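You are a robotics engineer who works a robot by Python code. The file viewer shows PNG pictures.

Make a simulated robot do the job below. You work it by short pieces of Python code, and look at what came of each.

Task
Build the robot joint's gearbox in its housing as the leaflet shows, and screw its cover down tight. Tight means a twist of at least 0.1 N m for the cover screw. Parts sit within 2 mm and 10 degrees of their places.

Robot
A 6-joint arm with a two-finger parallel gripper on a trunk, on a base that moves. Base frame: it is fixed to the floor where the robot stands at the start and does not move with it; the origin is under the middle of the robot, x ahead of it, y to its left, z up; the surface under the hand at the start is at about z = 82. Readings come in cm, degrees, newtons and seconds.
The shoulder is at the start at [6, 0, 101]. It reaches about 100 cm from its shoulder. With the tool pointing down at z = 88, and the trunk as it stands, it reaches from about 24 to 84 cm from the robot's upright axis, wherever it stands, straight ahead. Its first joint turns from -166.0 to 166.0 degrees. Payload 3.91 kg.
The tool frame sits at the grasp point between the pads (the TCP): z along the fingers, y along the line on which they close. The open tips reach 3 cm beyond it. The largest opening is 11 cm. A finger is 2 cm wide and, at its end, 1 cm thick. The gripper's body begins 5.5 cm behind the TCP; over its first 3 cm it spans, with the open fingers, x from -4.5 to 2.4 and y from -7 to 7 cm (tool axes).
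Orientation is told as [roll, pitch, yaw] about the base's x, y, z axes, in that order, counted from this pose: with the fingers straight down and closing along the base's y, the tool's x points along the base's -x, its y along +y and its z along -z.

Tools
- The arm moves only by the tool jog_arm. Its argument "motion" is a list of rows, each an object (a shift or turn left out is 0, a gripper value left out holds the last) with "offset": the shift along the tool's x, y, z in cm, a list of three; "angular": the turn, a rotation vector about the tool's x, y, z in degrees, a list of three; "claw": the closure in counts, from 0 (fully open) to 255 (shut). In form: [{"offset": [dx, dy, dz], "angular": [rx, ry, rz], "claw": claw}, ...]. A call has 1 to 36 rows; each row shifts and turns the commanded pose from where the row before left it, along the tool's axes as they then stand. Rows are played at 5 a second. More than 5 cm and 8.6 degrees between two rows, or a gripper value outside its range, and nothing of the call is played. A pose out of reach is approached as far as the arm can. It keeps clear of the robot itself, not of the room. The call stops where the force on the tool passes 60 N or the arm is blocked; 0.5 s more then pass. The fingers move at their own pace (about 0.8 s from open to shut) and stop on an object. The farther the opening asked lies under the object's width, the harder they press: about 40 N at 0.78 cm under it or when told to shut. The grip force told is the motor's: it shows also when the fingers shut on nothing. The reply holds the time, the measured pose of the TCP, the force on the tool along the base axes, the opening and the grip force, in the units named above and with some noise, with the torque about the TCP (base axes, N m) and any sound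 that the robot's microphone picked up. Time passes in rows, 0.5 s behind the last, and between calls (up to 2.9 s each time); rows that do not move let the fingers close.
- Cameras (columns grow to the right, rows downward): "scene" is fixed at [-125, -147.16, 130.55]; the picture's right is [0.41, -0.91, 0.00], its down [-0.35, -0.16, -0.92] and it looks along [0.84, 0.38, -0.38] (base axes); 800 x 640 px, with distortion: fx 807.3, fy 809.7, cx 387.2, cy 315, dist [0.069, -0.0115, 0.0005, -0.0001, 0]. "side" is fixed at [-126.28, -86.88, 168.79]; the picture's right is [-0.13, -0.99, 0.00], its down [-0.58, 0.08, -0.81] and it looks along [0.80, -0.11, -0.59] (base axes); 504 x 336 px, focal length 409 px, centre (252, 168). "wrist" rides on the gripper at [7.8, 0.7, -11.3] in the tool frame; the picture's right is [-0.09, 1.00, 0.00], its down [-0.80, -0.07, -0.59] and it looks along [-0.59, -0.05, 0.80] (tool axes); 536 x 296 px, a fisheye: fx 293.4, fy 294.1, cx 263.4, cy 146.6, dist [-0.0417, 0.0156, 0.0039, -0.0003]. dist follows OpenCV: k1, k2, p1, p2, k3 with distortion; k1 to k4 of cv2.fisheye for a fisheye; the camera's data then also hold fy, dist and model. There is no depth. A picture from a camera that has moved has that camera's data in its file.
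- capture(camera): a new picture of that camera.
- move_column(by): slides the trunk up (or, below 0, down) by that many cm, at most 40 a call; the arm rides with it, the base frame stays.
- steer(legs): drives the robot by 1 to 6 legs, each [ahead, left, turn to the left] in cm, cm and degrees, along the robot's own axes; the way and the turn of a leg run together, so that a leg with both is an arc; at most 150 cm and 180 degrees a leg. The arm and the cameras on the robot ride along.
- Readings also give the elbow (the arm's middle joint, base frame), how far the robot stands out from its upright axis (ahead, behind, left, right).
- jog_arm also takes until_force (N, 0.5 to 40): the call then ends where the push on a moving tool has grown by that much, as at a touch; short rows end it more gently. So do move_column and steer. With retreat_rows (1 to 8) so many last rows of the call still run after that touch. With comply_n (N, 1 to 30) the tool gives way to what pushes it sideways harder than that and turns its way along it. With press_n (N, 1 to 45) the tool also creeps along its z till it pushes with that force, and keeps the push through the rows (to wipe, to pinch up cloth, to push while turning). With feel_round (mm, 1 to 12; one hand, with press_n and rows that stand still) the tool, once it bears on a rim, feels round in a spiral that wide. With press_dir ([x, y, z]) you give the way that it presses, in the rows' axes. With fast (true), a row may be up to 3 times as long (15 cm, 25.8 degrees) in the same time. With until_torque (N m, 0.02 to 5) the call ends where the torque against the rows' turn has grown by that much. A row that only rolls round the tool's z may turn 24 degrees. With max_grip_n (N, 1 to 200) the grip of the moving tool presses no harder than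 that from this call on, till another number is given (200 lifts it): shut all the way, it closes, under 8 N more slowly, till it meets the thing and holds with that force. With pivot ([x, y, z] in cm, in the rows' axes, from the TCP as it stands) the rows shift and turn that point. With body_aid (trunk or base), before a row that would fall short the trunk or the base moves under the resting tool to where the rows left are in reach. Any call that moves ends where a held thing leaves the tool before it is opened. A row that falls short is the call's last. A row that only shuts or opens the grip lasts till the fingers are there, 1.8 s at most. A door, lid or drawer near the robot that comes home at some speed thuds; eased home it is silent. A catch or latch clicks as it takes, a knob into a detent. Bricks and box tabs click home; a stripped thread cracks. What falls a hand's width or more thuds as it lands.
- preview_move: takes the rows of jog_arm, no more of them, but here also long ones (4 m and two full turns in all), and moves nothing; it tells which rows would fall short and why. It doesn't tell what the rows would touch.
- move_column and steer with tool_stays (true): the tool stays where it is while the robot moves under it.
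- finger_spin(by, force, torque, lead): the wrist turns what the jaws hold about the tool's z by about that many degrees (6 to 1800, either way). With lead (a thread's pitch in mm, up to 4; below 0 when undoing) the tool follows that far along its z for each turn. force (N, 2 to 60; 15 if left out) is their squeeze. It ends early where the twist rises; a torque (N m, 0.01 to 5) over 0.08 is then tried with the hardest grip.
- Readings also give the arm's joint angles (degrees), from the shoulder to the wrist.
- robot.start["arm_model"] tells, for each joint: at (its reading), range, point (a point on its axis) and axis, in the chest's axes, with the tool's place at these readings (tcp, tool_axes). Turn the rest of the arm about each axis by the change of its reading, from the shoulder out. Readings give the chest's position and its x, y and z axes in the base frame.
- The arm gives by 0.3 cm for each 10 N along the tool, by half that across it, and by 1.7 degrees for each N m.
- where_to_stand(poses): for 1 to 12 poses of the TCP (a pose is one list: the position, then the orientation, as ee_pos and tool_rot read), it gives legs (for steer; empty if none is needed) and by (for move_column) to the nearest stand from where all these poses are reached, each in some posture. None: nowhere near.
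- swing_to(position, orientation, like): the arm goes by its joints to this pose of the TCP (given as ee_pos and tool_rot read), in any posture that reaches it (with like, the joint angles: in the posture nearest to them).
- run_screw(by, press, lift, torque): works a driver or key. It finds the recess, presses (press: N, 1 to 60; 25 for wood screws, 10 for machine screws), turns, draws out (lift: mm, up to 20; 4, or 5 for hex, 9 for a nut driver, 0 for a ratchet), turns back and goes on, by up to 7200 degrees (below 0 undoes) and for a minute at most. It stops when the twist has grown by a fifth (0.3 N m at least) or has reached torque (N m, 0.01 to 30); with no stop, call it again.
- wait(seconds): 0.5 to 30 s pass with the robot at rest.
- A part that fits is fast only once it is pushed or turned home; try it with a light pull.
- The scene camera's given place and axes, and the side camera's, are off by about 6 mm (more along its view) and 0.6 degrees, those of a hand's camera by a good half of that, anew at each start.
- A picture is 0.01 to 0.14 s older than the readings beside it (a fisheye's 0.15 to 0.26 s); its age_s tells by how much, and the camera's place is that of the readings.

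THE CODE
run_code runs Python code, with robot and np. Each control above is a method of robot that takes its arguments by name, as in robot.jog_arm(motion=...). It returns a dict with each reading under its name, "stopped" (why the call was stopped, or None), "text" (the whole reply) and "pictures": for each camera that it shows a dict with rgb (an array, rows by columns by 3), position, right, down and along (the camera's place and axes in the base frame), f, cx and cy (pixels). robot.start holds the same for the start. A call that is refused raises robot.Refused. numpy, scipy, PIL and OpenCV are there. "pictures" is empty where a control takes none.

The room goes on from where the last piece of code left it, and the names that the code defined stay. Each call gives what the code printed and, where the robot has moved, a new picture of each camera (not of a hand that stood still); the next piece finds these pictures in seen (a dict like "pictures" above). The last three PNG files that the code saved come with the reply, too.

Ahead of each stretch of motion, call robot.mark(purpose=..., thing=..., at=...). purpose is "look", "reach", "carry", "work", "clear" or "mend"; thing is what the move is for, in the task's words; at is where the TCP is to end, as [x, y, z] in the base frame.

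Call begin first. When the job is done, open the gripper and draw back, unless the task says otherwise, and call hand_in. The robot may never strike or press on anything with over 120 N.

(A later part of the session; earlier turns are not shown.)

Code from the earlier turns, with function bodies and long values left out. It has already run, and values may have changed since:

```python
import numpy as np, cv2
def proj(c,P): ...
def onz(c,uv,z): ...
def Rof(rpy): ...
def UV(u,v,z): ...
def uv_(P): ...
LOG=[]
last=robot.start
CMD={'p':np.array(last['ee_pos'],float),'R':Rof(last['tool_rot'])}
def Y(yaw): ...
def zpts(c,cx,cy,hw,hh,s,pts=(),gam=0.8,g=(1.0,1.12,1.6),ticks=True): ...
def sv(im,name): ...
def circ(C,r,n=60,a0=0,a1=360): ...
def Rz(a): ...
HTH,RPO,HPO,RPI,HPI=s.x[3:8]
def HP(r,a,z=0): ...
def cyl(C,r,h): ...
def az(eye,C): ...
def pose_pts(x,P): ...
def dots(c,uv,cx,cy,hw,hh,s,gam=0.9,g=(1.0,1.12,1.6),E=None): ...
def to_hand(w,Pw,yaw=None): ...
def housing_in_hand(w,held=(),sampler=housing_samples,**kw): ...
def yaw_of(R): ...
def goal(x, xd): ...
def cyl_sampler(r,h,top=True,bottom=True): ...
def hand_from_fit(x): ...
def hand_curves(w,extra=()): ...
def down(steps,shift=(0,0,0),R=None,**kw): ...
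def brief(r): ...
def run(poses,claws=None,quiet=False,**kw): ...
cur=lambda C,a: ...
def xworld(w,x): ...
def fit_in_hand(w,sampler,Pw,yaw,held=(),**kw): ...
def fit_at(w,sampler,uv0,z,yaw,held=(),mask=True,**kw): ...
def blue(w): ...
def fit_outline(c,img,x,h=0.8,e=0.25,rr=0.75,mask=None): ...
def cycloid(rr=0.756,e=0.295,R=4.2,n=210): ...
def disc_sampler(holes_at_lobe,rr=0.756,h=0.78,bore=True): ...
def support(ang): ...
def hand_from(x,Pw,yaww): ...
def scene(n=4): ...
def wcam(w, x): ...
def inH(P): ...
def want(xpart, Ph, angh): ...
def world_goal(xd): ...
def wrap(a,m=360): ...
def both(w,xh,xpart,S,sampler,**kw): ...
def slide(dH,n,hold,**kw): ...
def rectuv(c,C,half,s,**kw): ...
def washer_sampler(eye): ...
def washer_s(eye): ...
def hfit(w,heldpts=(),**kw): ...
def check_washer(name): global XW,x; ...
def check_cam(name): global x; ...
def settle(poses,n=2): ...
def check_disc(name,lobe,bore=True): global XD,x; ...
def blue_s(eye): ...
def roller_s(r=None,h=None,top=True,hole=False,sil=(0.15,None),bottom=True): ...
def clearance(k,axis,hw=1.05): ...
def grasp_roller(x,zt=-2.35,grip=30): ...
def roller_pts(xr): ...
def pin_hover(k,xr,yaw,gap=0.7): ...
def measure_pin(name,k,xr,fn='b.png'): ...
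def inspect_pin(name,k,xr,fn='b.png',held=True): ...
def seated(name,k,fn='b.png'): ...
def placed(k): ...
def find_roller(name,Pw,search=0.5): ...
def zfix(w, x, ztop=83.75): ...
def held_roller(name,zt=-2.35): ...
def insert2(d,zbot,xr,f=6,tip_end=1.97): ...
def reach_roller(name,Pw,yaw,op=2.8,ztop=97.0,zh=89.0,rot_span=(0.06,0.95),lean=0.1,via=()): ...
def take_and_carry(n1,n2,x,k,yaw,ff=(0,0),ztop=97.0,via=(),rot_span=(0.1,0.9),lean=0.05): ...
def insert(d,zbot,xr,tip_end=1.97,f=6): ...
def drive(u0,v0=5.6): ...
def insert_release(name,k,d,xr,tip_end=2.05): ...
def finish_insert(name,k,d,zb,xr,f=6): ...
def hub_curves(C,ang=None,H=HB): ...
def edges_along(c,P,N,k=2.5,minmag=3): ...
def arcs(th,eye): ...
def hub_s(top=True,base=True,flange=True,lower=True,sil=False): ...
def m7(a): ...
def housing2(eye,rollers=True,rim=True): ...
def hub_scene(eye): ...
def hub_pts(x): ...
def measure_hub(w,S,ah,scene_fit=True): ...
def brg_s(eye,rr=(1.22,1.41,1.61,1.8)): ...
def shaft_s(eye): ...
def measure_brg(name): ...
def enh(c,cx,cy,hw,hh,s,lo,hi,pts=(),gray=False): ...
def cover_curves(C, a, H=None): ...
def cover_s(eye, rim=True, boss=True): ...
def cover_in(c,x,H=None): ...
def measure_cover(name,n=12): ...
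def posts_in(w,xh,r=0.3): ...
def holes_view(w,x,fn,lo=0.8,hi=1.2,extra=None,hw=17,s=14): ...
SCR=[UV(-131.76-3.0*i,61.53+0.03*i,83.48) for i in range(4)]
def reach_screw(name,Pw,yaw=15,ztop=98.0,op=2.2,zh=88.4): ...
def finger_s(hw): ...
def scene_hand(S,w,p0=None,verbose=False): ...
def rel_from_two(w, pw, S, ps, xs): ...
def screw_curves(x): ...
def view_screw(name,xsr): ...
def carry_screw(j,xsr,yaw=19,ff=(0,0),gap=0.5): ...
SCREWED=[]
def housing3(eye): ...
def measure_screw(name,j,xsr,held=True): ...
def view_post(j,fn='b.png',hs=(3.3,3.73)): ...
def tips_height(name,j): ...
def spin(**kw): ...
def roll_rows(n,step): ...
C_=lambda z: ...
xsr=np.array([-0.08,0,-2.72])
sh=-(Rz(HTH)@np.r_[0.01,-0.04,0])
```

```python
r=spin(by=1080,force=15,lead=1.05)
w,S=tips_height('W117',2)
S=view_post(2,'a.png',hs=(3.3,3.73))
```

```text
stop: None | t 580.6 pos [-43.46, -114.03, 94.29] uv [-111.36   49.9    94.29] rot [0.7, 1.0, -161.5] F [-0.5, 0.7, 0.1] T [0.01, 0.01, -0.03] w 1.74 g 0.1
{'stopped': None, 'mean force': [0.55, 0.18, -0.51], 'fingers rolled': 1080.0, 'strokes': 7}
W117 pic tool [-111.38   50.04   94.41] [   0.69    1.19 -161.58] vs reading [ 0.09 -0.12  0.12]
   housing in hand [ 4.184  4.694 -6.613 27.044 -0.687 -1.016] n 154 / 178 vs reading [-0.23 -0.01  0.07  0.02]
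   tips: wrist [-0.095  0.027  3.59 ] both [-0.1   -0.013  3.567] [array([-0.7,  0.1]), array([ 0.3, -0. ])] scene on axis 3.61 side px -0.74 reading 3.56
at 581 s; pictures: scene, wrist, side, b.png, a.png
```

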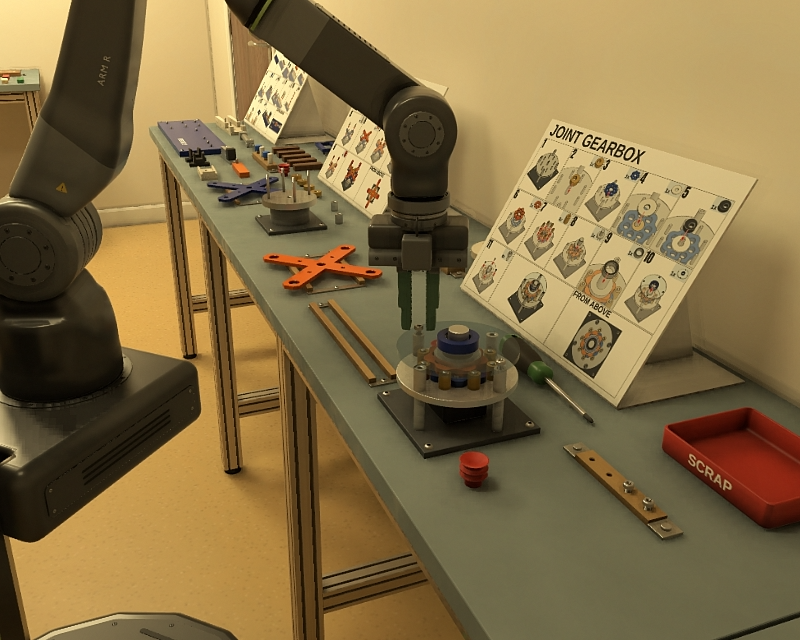

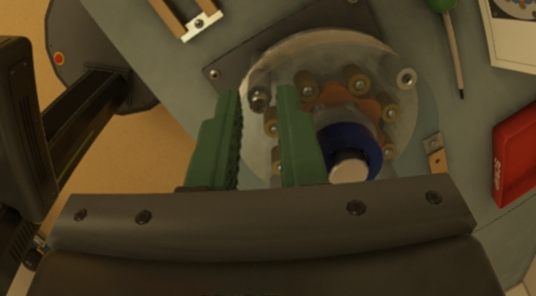

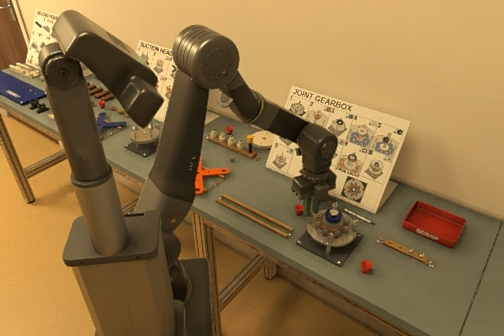

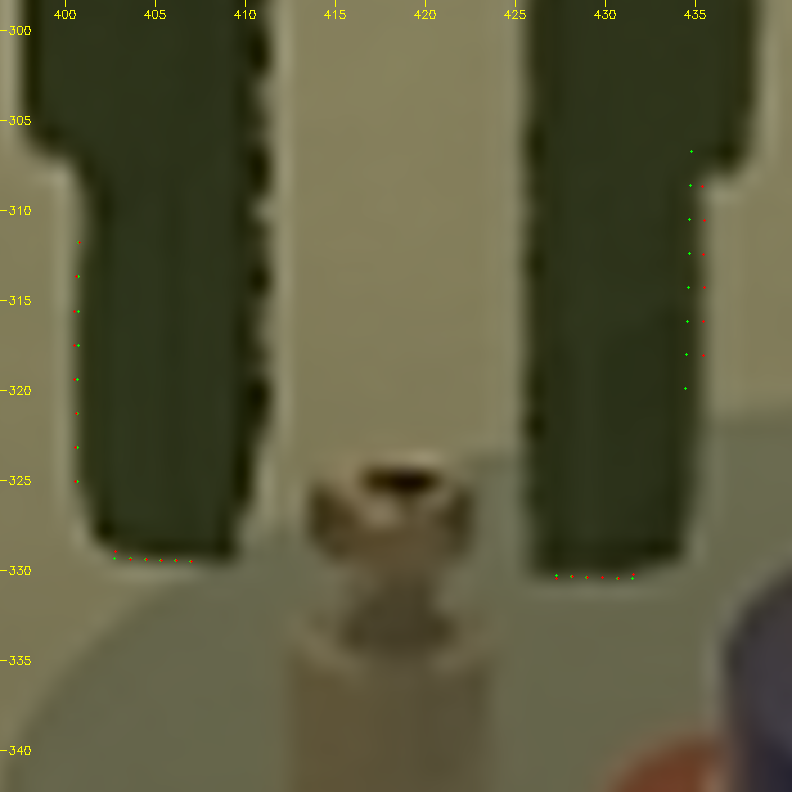

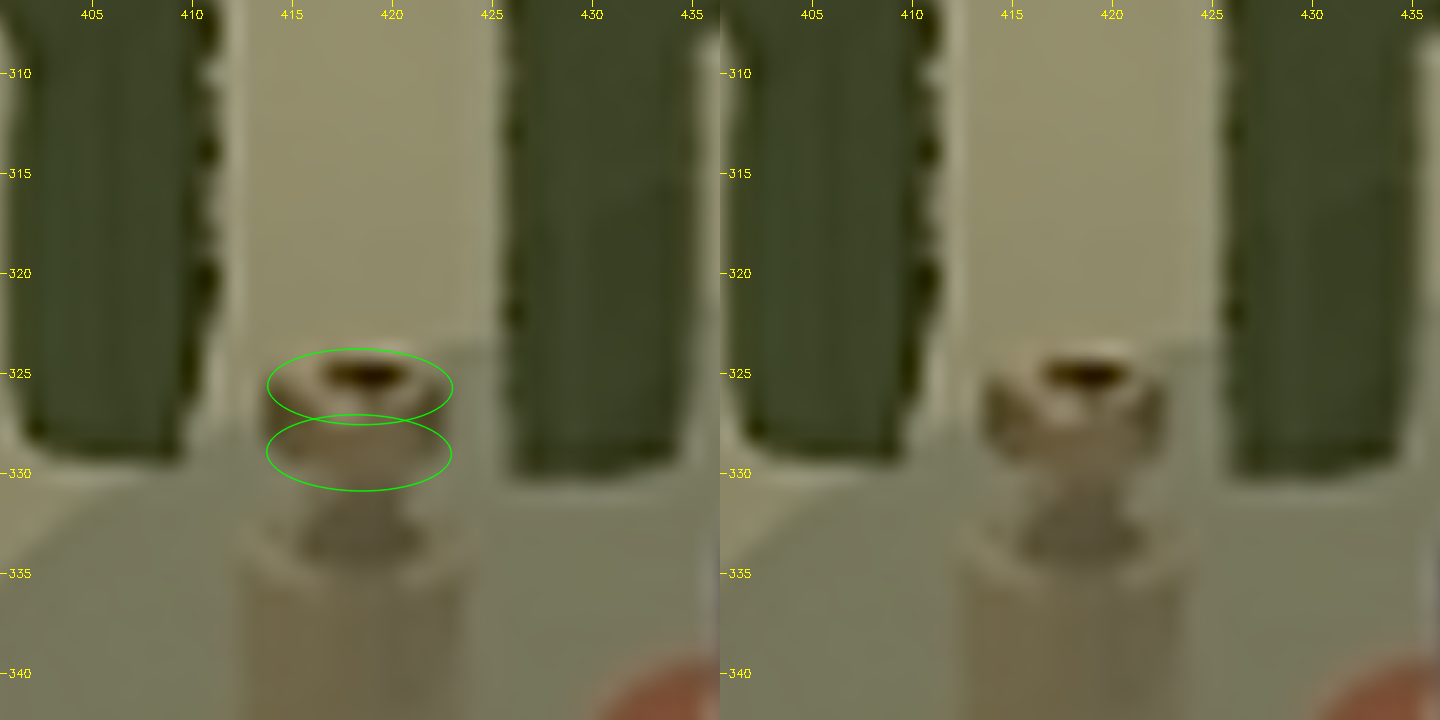

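```python
CMD['R']=Rof(last['tool_rot']); yw=last['tool_rot'][2]
p0=CMD['p'].copy()
r=run([(p0+[-0.09,-0.03,-0.1],Y(yw)),(p0+[-0.09,-0.03,-0.17],Y(yw)),(p0+[-0.09,-0.03,-0.22],Y(yw))],until_force=2.5,max_grip_n=200)
w,S=tips_height('W118',2)
```

```text
stop: None | t 581.6 pos [-43.65, -114.25, 94.0] uv [-111.65   49.92   94.  ] rot [-0.3, 0.3, -161.5] F [-0.7, 0.3, 0.0] T [0.0, 0.01, 0.06] w 1.74 g 0.1
    {"joints allow a turn about the tool's z of": [70.0, -270.0]}
   err vs cmd [-0.1  -0.19 -0.07] rot [-0.3  0.3 -0. ]
W118 pic tool [-111.46   49.98   94.18] [  -0.22    0.23 -161.63] vs reading [0.18 0.09 0.18]
   housing in hand [ 4.015  4.768 -6.435 26.986  0.177 -0.021] n 145 / 173 vs reading [-0.18 -0.07  0.02 -0.09]
   tips: wrist [-0.007 -0.046  3.411] both [-0.025 -0.062  3.429] [array([-0.4,  0.1]), array([ 0.2, -0. ])] scene on axis 3.43 side px -0.76 reading 3.27
at 582 s; pictures: scene, wrist, side, b.png
```

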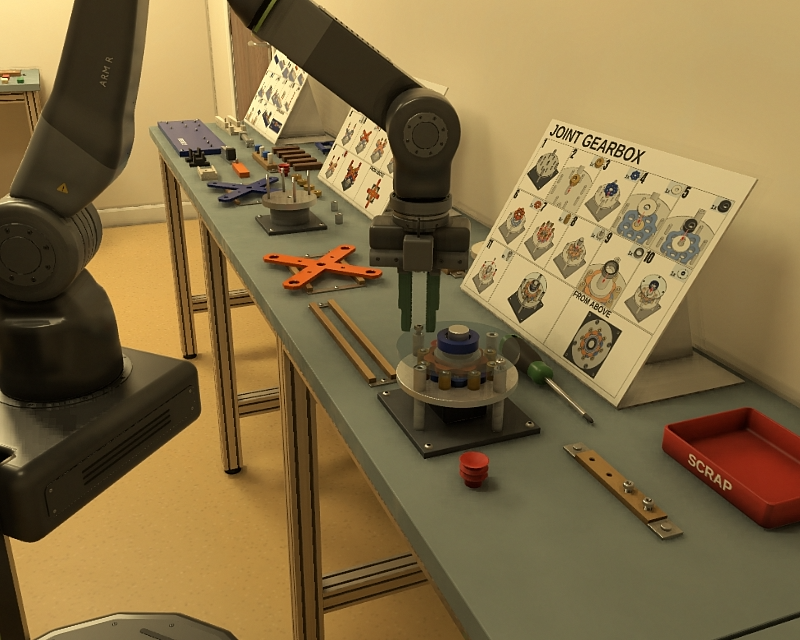

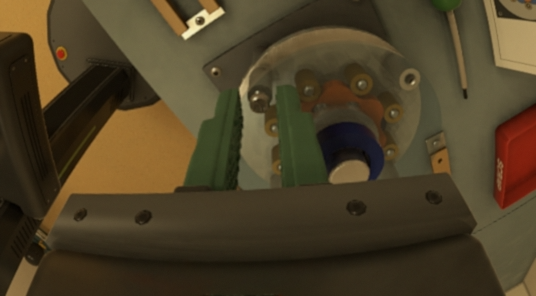

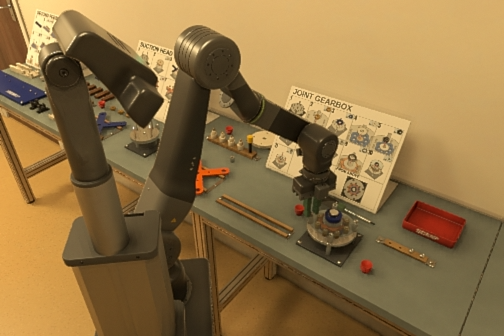

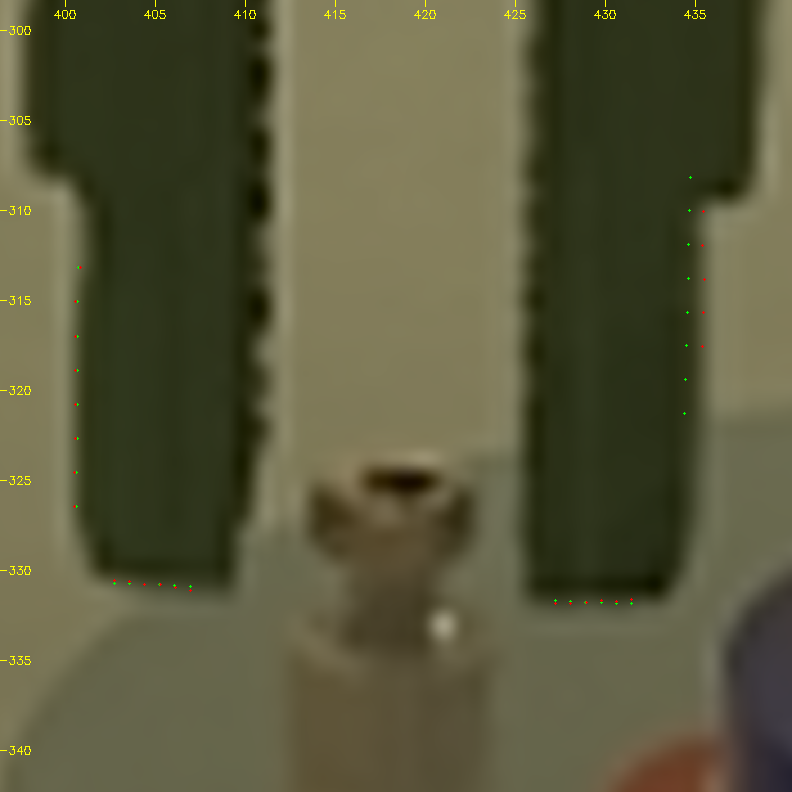

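```python
r=spin(by=900,force=15,lead=1.5,torque=0.15)
print(r['text'][:600])
w,S=tips_height('W119',2)
S=view_post(2,'a.png',hs=(3.3,3.73))
```

```text
stop: the twist at the wrist rose to the torque asked for | t 632.6 pos [-43.51, -114.21, 94.22] uv [-111.52   49.99   94.22] rot [-0.1, 0.9, -108.9] F [-0.3, -0.8, -0.6] T [-0.02, -0.02, 0.01] w 1.72 g 0.1
{'stopped': 'the twist at the wrist rose to the torque asked for', 'mean force': [0.22, -0.1, -0.42], 'fingers rolled': 476.0, 'strokes': 6}
time_s: 632.6
ee_pos: [-43.51, -114.21, 94.22]
tool_rot: [-0.1, 0.9, -108.9]
ft_force: [-0.3, -0.8, -0.6]
mean force: [0.22, -0.1, -0.42]
torque: [-0.02, -0.02, 0.01]
width: 1.72
gripper_force: 0.1
joint angles: [62.8, 32.0, 0.0, 94.1, 0.7, 54.6, 45.5]
elbow: [-49.76, -88.29, 140.0]
trunk travel left (down, up): [-42.5, 11.5]
robot x, y, heading: [-64.64, -71.67, -0.2]
stands out: [31.8, 28.0, 28.0, 47.7]
chest position: [-64.17, -71.81, 100.97]
chest axes: [[1.0, -0.0022, -0.0001], [0.0022, 1.0, 0.0014], [0.0001, -0.0014, 1.0]]
fingers rolled: 476.0
strokes: 6
stopped: the twist at the wrist 
W119 pic tool [-111.52   50.     94.31] [  -0.17    0.82 -108.75] vs reading [ 0.01 -0.01  0.09]
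   housing in hand [  6.221  -0.293  -6.391 -25.678   0.251  -0.819] n 72 / 96 vs reading [-0.16  0.1   0.14  0.12]
   tips: wrist [ 0.032 -0.025  3.439] both [0.028 0.012 3.482] [array([0.7, 0.6]), array([-0.4,  0.1])] scene on axis 3.48 side px 0.56 reading 3.49
at 633 s; pictures: scene, wrist, side, b.png, a.png
```

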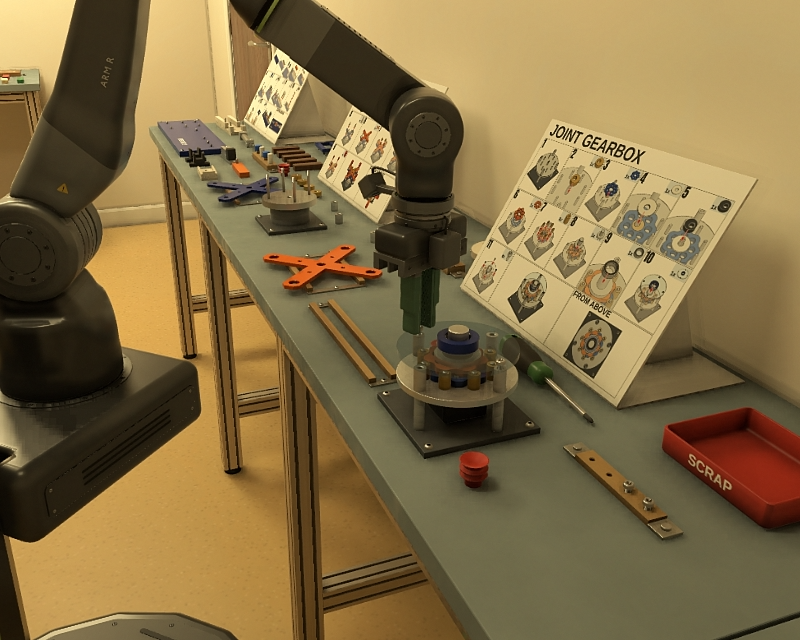

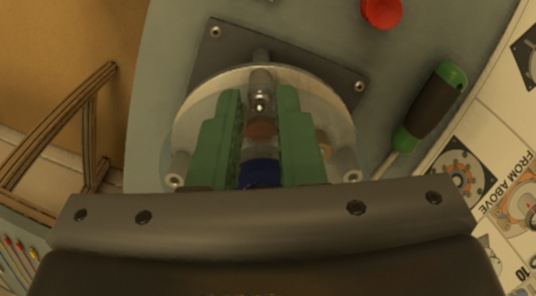

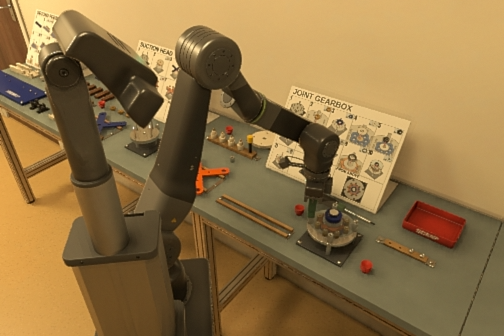

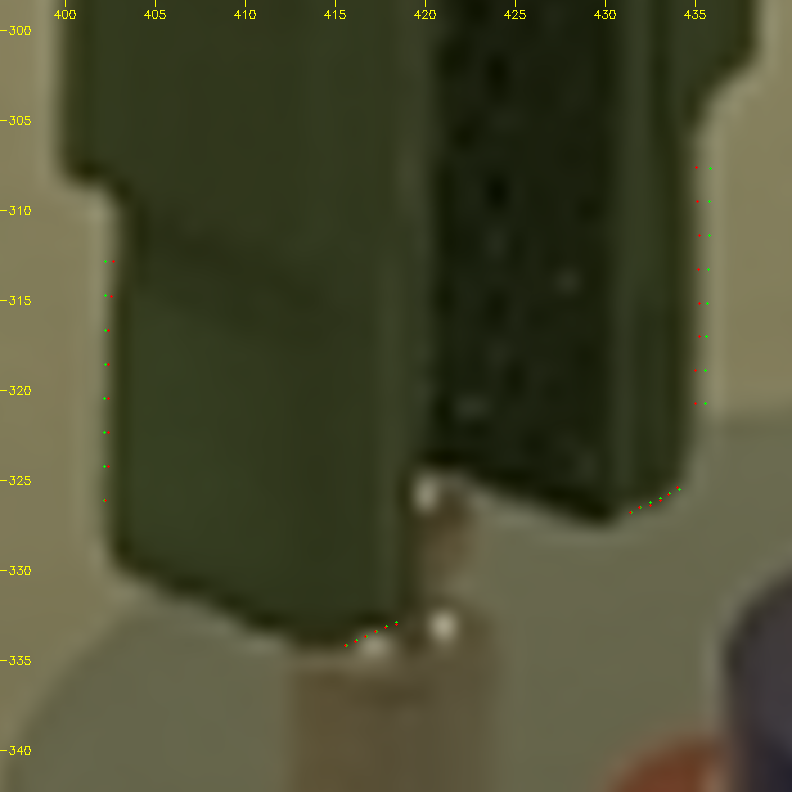

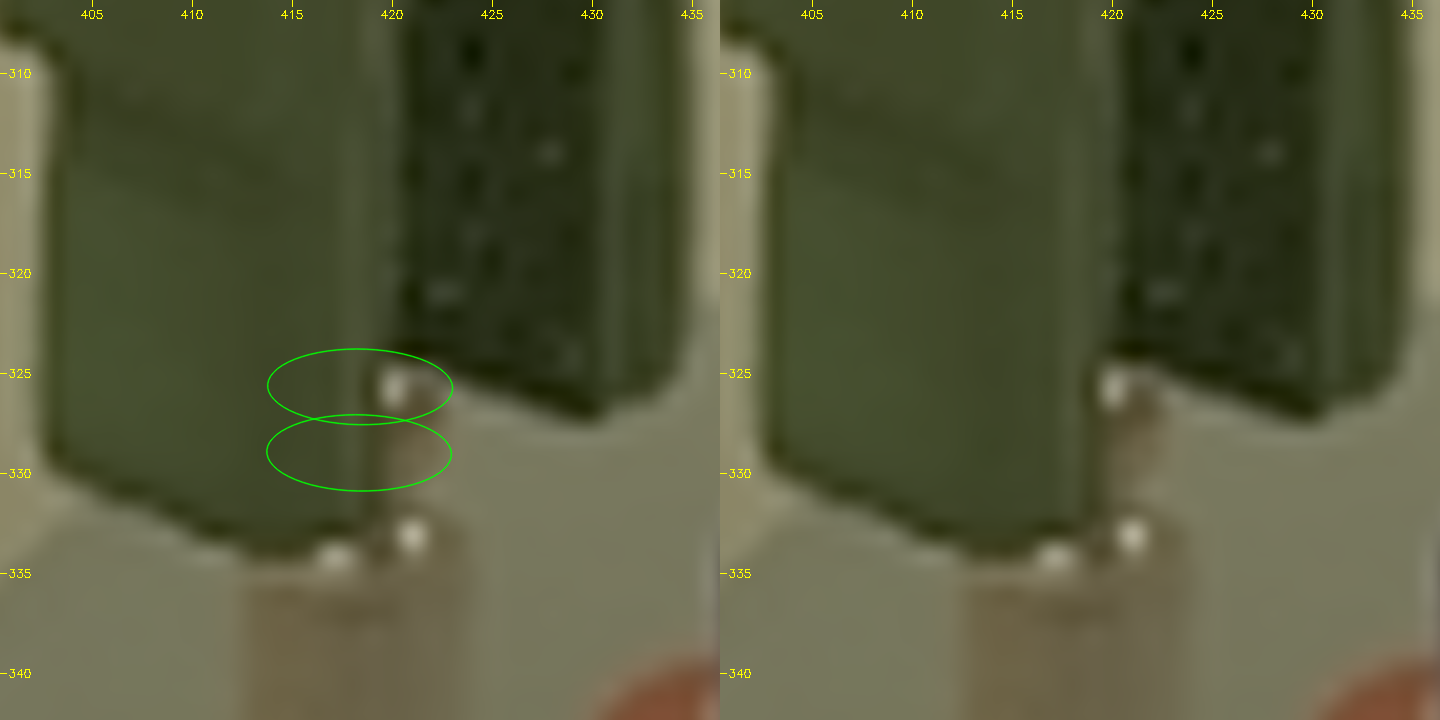

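```python
SCREWED.append(2)
A=onz(S,(461,290),82.0); B=onz(S,(614,408),82.0); print(uv_(A),uv_(B))
# top corners: take them at the same u as the bottom corners
for P,px in ((A,(553,120)),(B,(757,178))):
    zz=np.linspace(90,125,351); Q=np.array([uv_(onz(S,px,z)) for z in zz]); i=np.argmin(abs(Q[:,0]-uv_(P)[0])); print(Q[i])
print([uv_(HP(6.2,22.5+90*j,3.3)) for j in range(4)])
```

```text
[-81.64  70.42  82.  ] [-122.78   70.77   82.  ]
[-81.72  85.14 108.3 ]
[-122.64   86.21  108.3 ]
[array([-123.05,   54.83,   90.99]), array([-114.93,   58.12,   90.99]), array([-111.64,   49.99,   90.99]), array([-119.76,   46.7 ,   90.99])]
at 633 s; pictures: none, as the robot has not moved
```

```python
CMD['R']=Rof([-0.1,0.7,last['tool_rot'][2]])
P2=SCR[2]+UV(0.12,0.03,0) if False else SCR[2]+np.array([0.13,0.08,0])
w=reach_screw('W120',P2,yaw=15,ztop=98.2)
S=scene(12)
xs,uv,E=scene_hand(S,w)
ps0=proj(S,SCR[2]); print(ps0, xs)
a=zpts(w,260,88,24,24,15,[],gam=0.65)
b=zpts(S,ps0[0],ps0[1],18,18,20,[proj(S,circ(SCR[2],0.525))],g=(1,1,1),gam=0.65)
c=proj(S,HP(6.2,202.5,3.9)); C=lambda z:HP(6.2,202.5,z)
sv(np.hstack([a,b]),'a.png')
S=view_post(2,'b.png')
```

```text
stop: None | t 637.1 pos [-53.77, -141.04, 88.27] uv [-137.75   61.71   88.27] rot [0.1, 0.3, 15.1] F [0.2, -0.7, -0.4] T [-0.02, -0.01, 0.0] w 2.2 g 0.1
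    {'mean force': [0.08, -0.25, -0.18], "joints allow a turn about the tool's z of": [260.0, -70.0]}
   err vs cmd [-0.04 -0.16 -0.13] rot [0.1 0.3 0.1]
W120 pic tool [-137.65   61.83   88.5 ] [ 0.04  0.25 15.06] vs reading [ 0.15 -0.01  0.23]
[628.37  482.826] [ -53.976 -141.072   88.388   15.055    0.005    0.001]
at 637 s; pictures: scene, wrist, side, a.png, b.png
```

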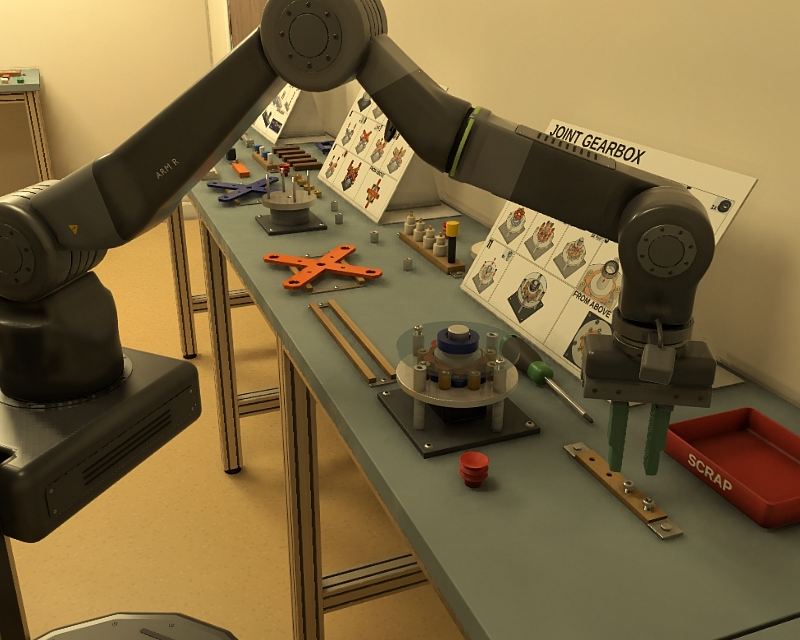

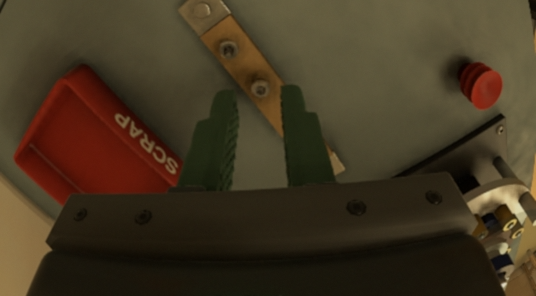

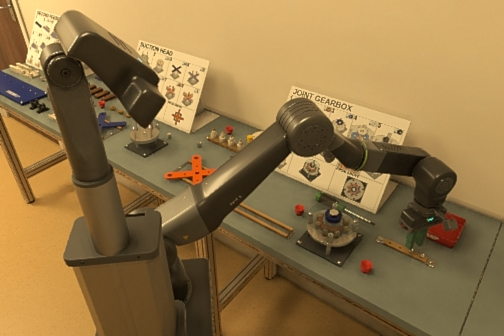

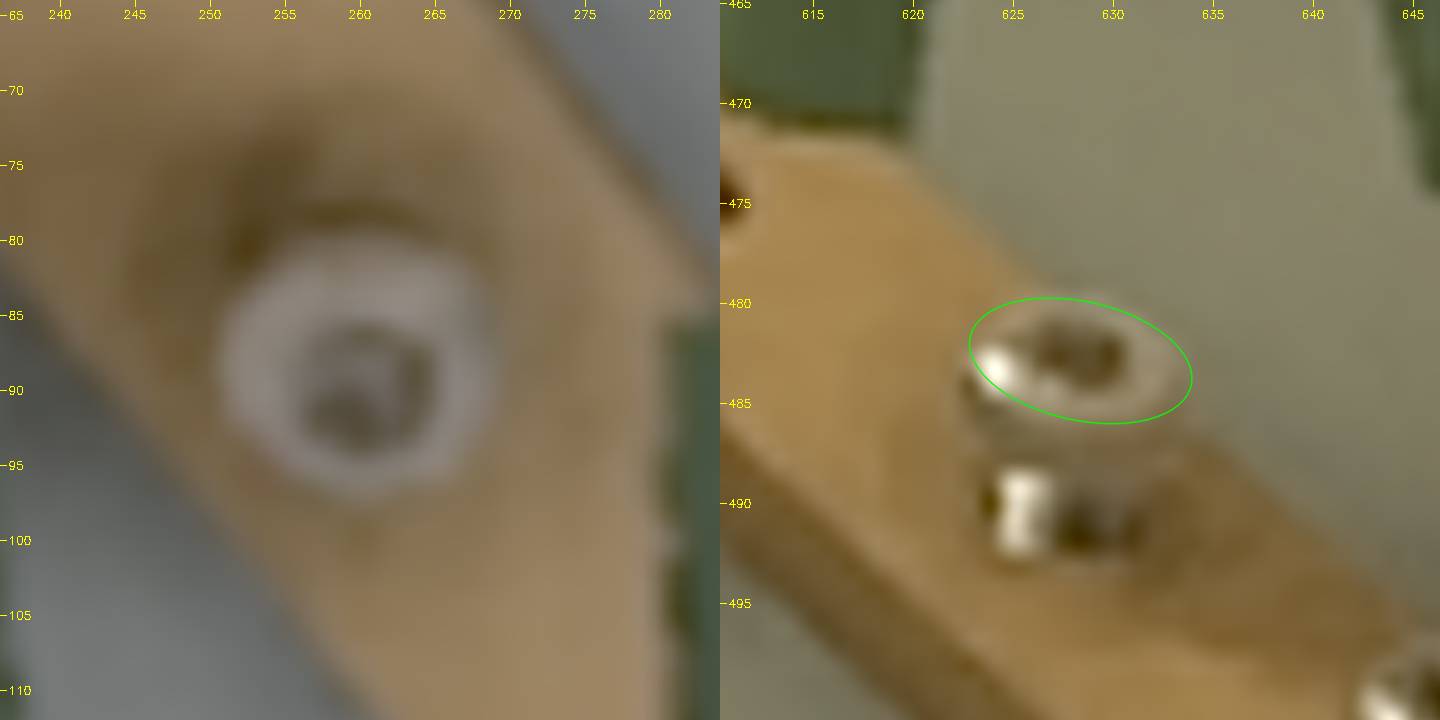

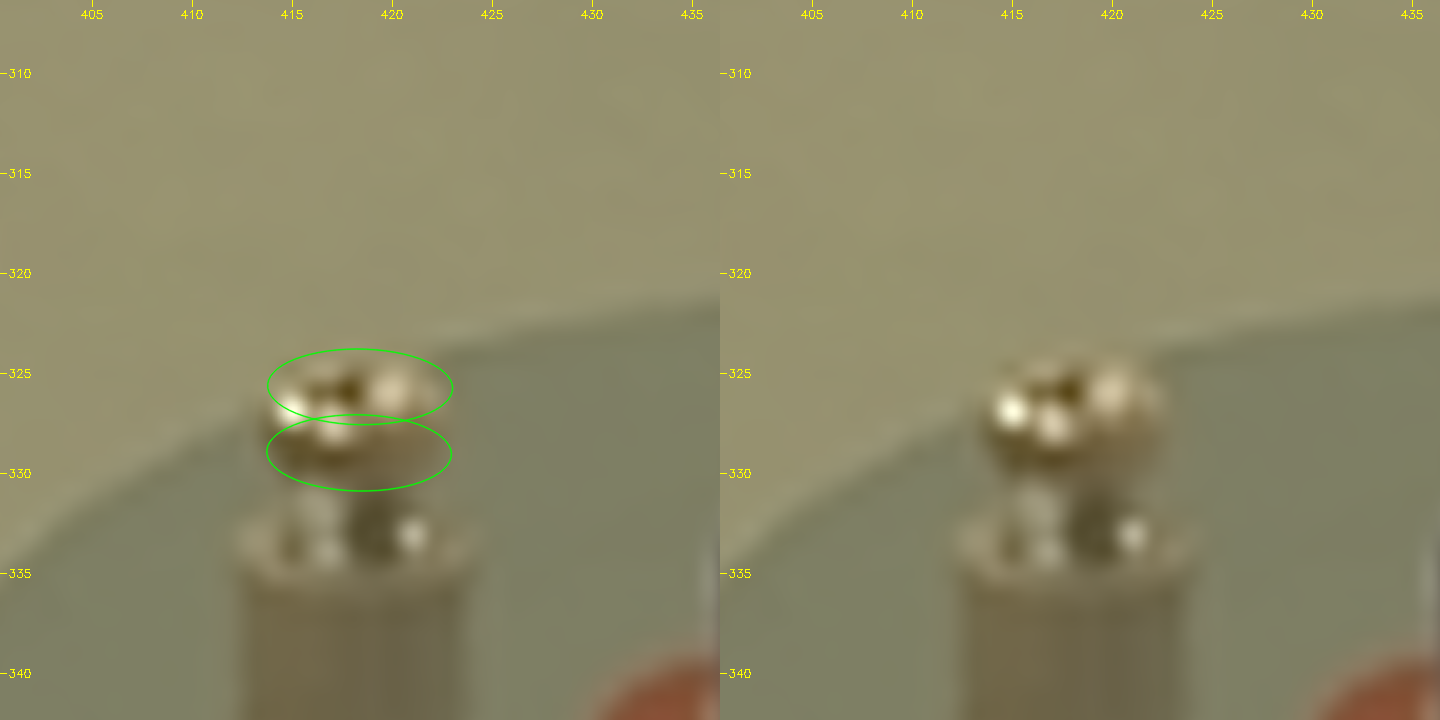

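```python
(xsr,e),Hs=rel_from_two(w,(260.0,89.0),S,(628.0,483.0),xs); print(xsr,e, 83.47-last['ee_pos'][2])
assert abs(xsr[2]+4.9)<0.15 and np.abs(xsr[:2]).max()<0.4
x=xsr.copy(); x[0]-=0.06; x[2]=(xsr[2]*2-4.9)/3
grasp_roller(x,zt=-2.73,grip=20)
w,S,Hs=view_screw('W121',[0,0,-2.73])
```

```text
[ 0.147  0.08  -4.938] [array([0.5, 0.1]), array([0.3, 0. ])] -4.799999999999997
stop: None | t 639.2 pos [-53.71, -141.02, 86.15] uv [-137.69   61.74   86.15] rot [0.2, 0.2, 15.1] F [0.0, 0.8, -0.8] T [0.01, 0.03, 0.01] w 0.95 g 21.0
    {'mean force': [-0.22, 0.21, 0.26], "joints allow a turn about the tool's z of": [260.0, -70.0]}
   err vs cmd [-0.04 -0.24 -0.05] rot [0.2 0.2 0.1]
W121 pic tool [-137.57   61.73   86.21] [ 0.21  0.13 15.07] vs reading [0.08 0.1  0.06]
at 639 s; pictures: scene, wrist, side, a.png
```

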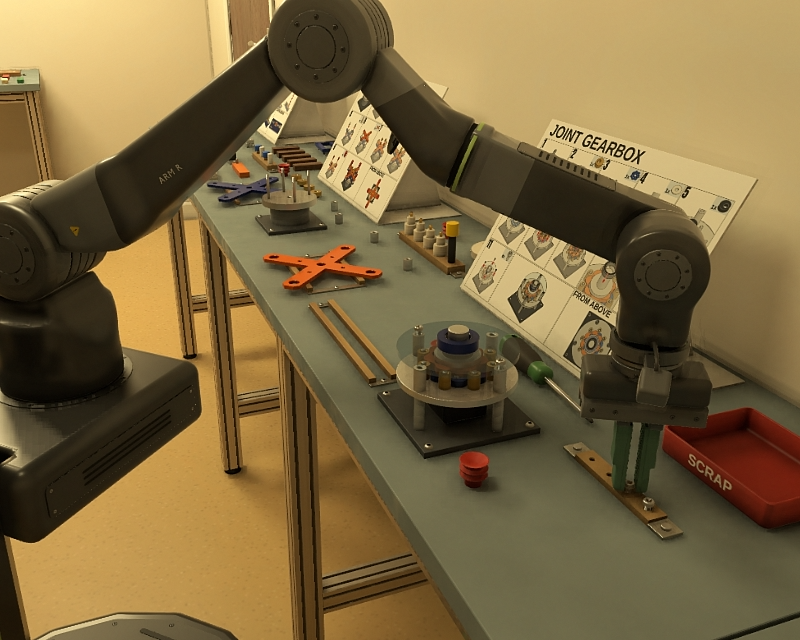

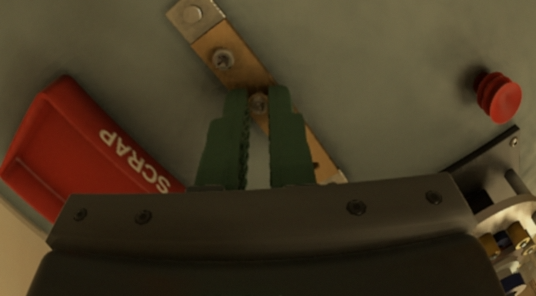

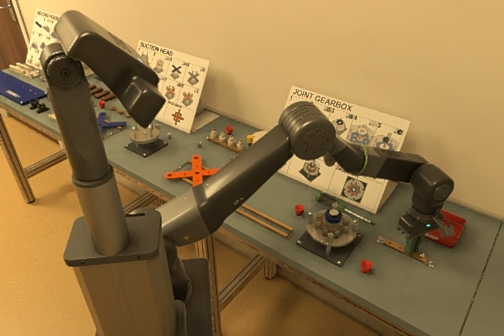

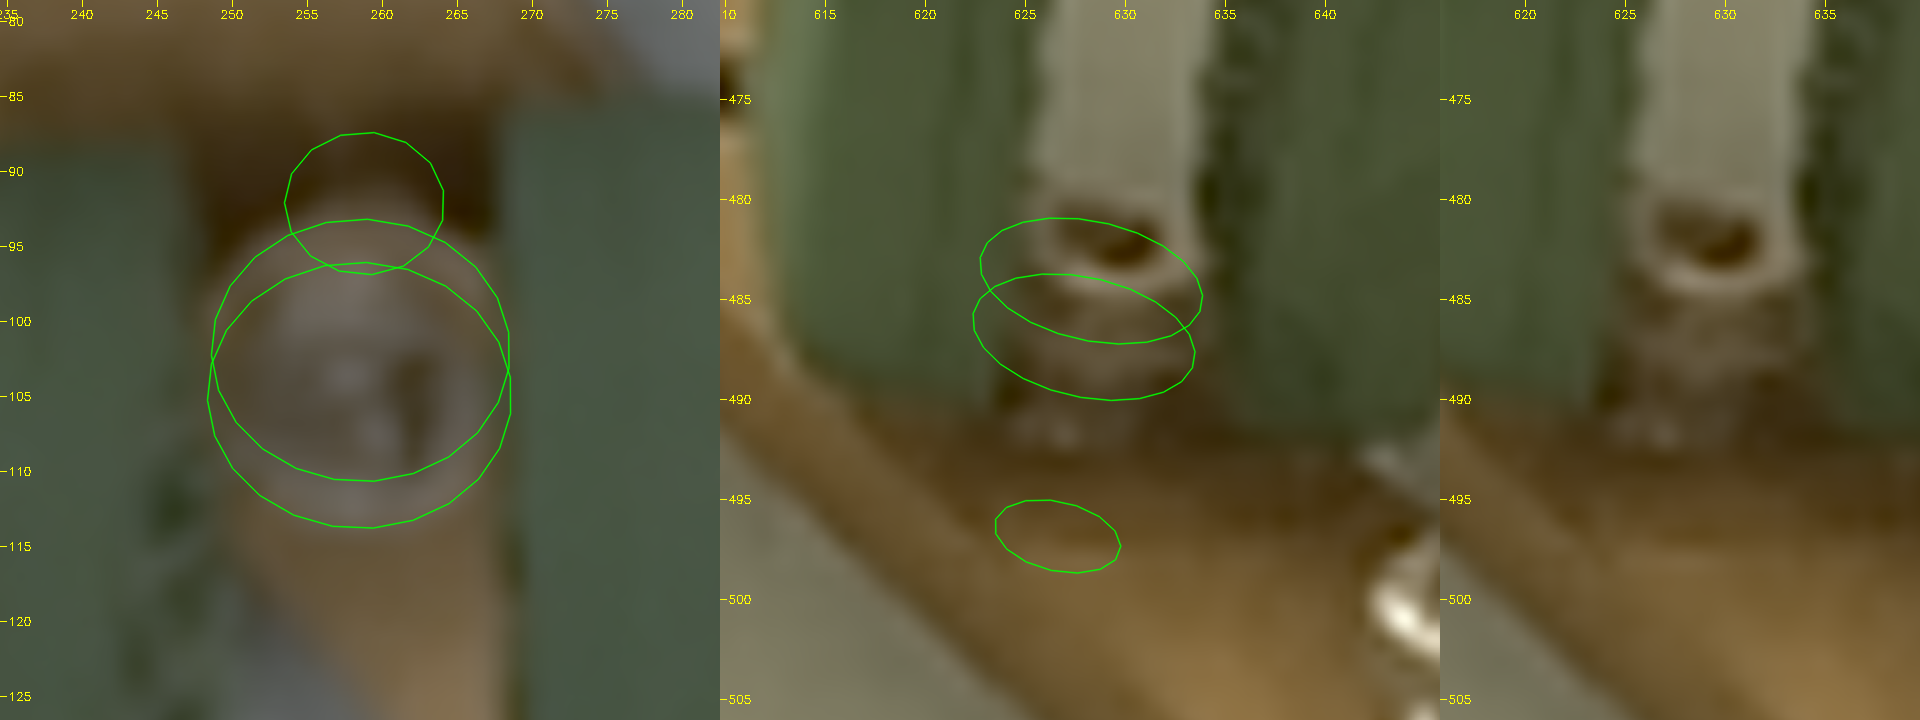

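```python
xsr=np.array([-0.04,0,-2.65])
carry_screw(1,xsr,yaw=16,ff=(-0.1,0),gap=0.4)
w,S,xh,d=measure_screw('W122',1,xsr)
```

```text
stop: None | t 642.5 pos [-39.89, -122.33, 95.6] uv [-114.71   58.29   95.6 ] rot [0.1, 0.2, 16.2] F [0.0, 1.3, 0.7] T [0.03, 0.0, 0.03] w 0.95 g 21.2
    {'mean force': [-0.06, -0.12, -0.32], "joints allow a turn about the tool's z of": [250.0, -90.0]}
   err vs cmd [ 0.17 -0.05  0.05] rot [0.1 0.2 0.2]
W122 pic tool [-114.72   58.08   95.67] [ 0.08  0.28 16.05] vs reading [-0.16  0.14  0.07]
   housing in hand [  -4.943    3.887   -7.844 -150.61    -0.136   -0.316] n 119 / 128 vs reading [ 0.06  0.21  0.16 -0.  ]
   screw tip minus post [-0.005  0.082  3.648] | tips: wrist [-0.044  0.107  4.767] both [-0.032  0.108  4.788] [array([-0.2,  0. ]), array([-0.1, -0. ])] tilt [-0.14 -0.32]
at 643 s; pictures: scene, wrist, side, a.png, b.png
```

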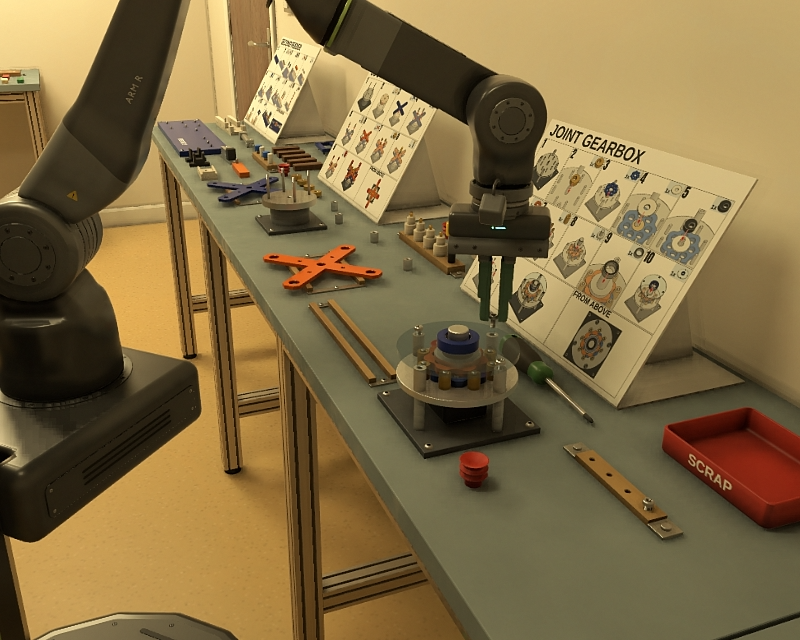

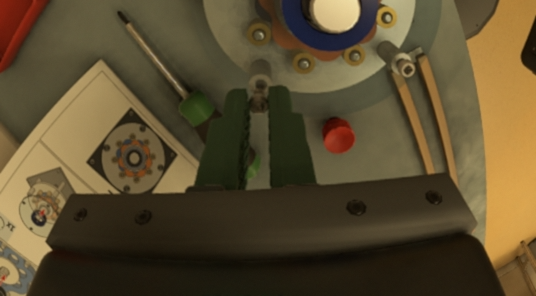

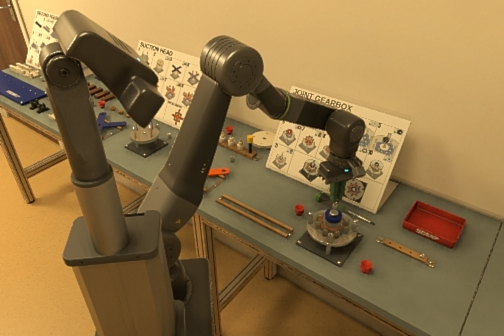

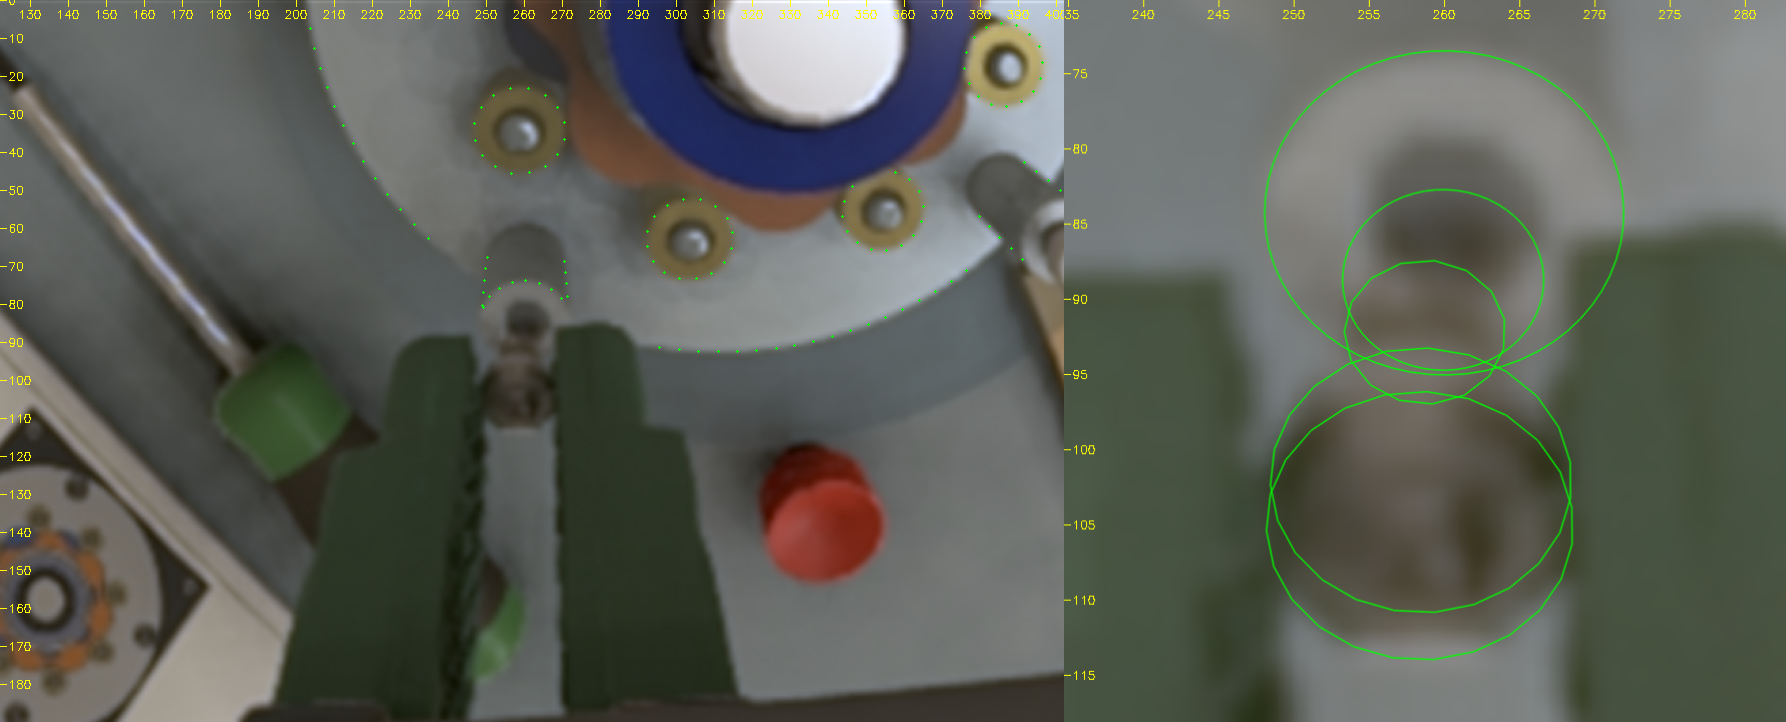

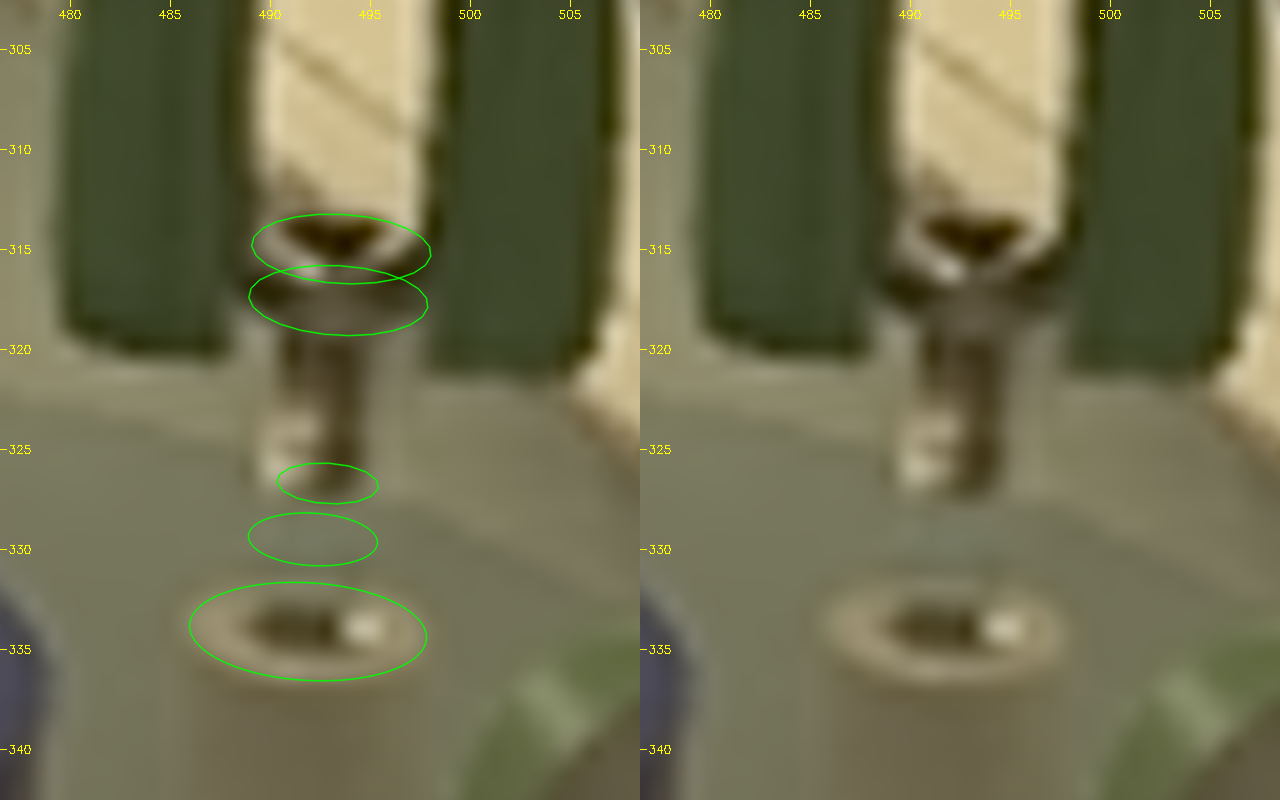

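```python
xsr=np.array([-0.08,0,-2.66])
sh=Rz(16)@np.array([-0.01,0.05,0])
r=down([0.1,0.1,0.1,0.12,0.15,0.15,0.12,0.1,0.08,0.08,0.08,0.08],sh,until_force=3)
w,S,xh,d=measure_screw('W123',1,xsr)
```

```text
stop: stopped in row 11: the force on the tool changed by as much as was asked; the commanded pose now lies on the row's line, as far along as the tool got | t 645.2 pos [-40.11, -122.34, 94.54] uv [-114.87   58.15   94.54] rot [0.1, 0.1, 16.2] F [1.6, 0.8, -0.4] T [-0.01, -0.01, -0.05] w 0.95 g 21.0
    {"joints allow a turn about the tool's z of": [250.0, -90.0], 'stopped in row 11': "the force on the tool changed by as much as was asked; the commanded pose now lies on the row's line, as far along as the tool got"}
W123 pic tool [-114.82   58.21   94.56] [ 0.1   0.22 16.11] vs reading [ 0.08 -0.01  0.02]
   housing in hand [  -4.81     3.822   -6.831 -150.574   -0.105   -0.252] n 103 / 112 vs reading [ 0.18 -0.02  0.06  0.09]
   screw tip minus post [ 0.123 -0.065  2.633] | tips: wrist [ 0.05  -0.021  3.762] both [0.073 0.016 3.771] [array([-0.8,  0.1]), array([-0.4, -0. ])] tilt [-0.1  -0.25]
at 645 s; pictures: scene, wrist, side, a.png, b.png
```

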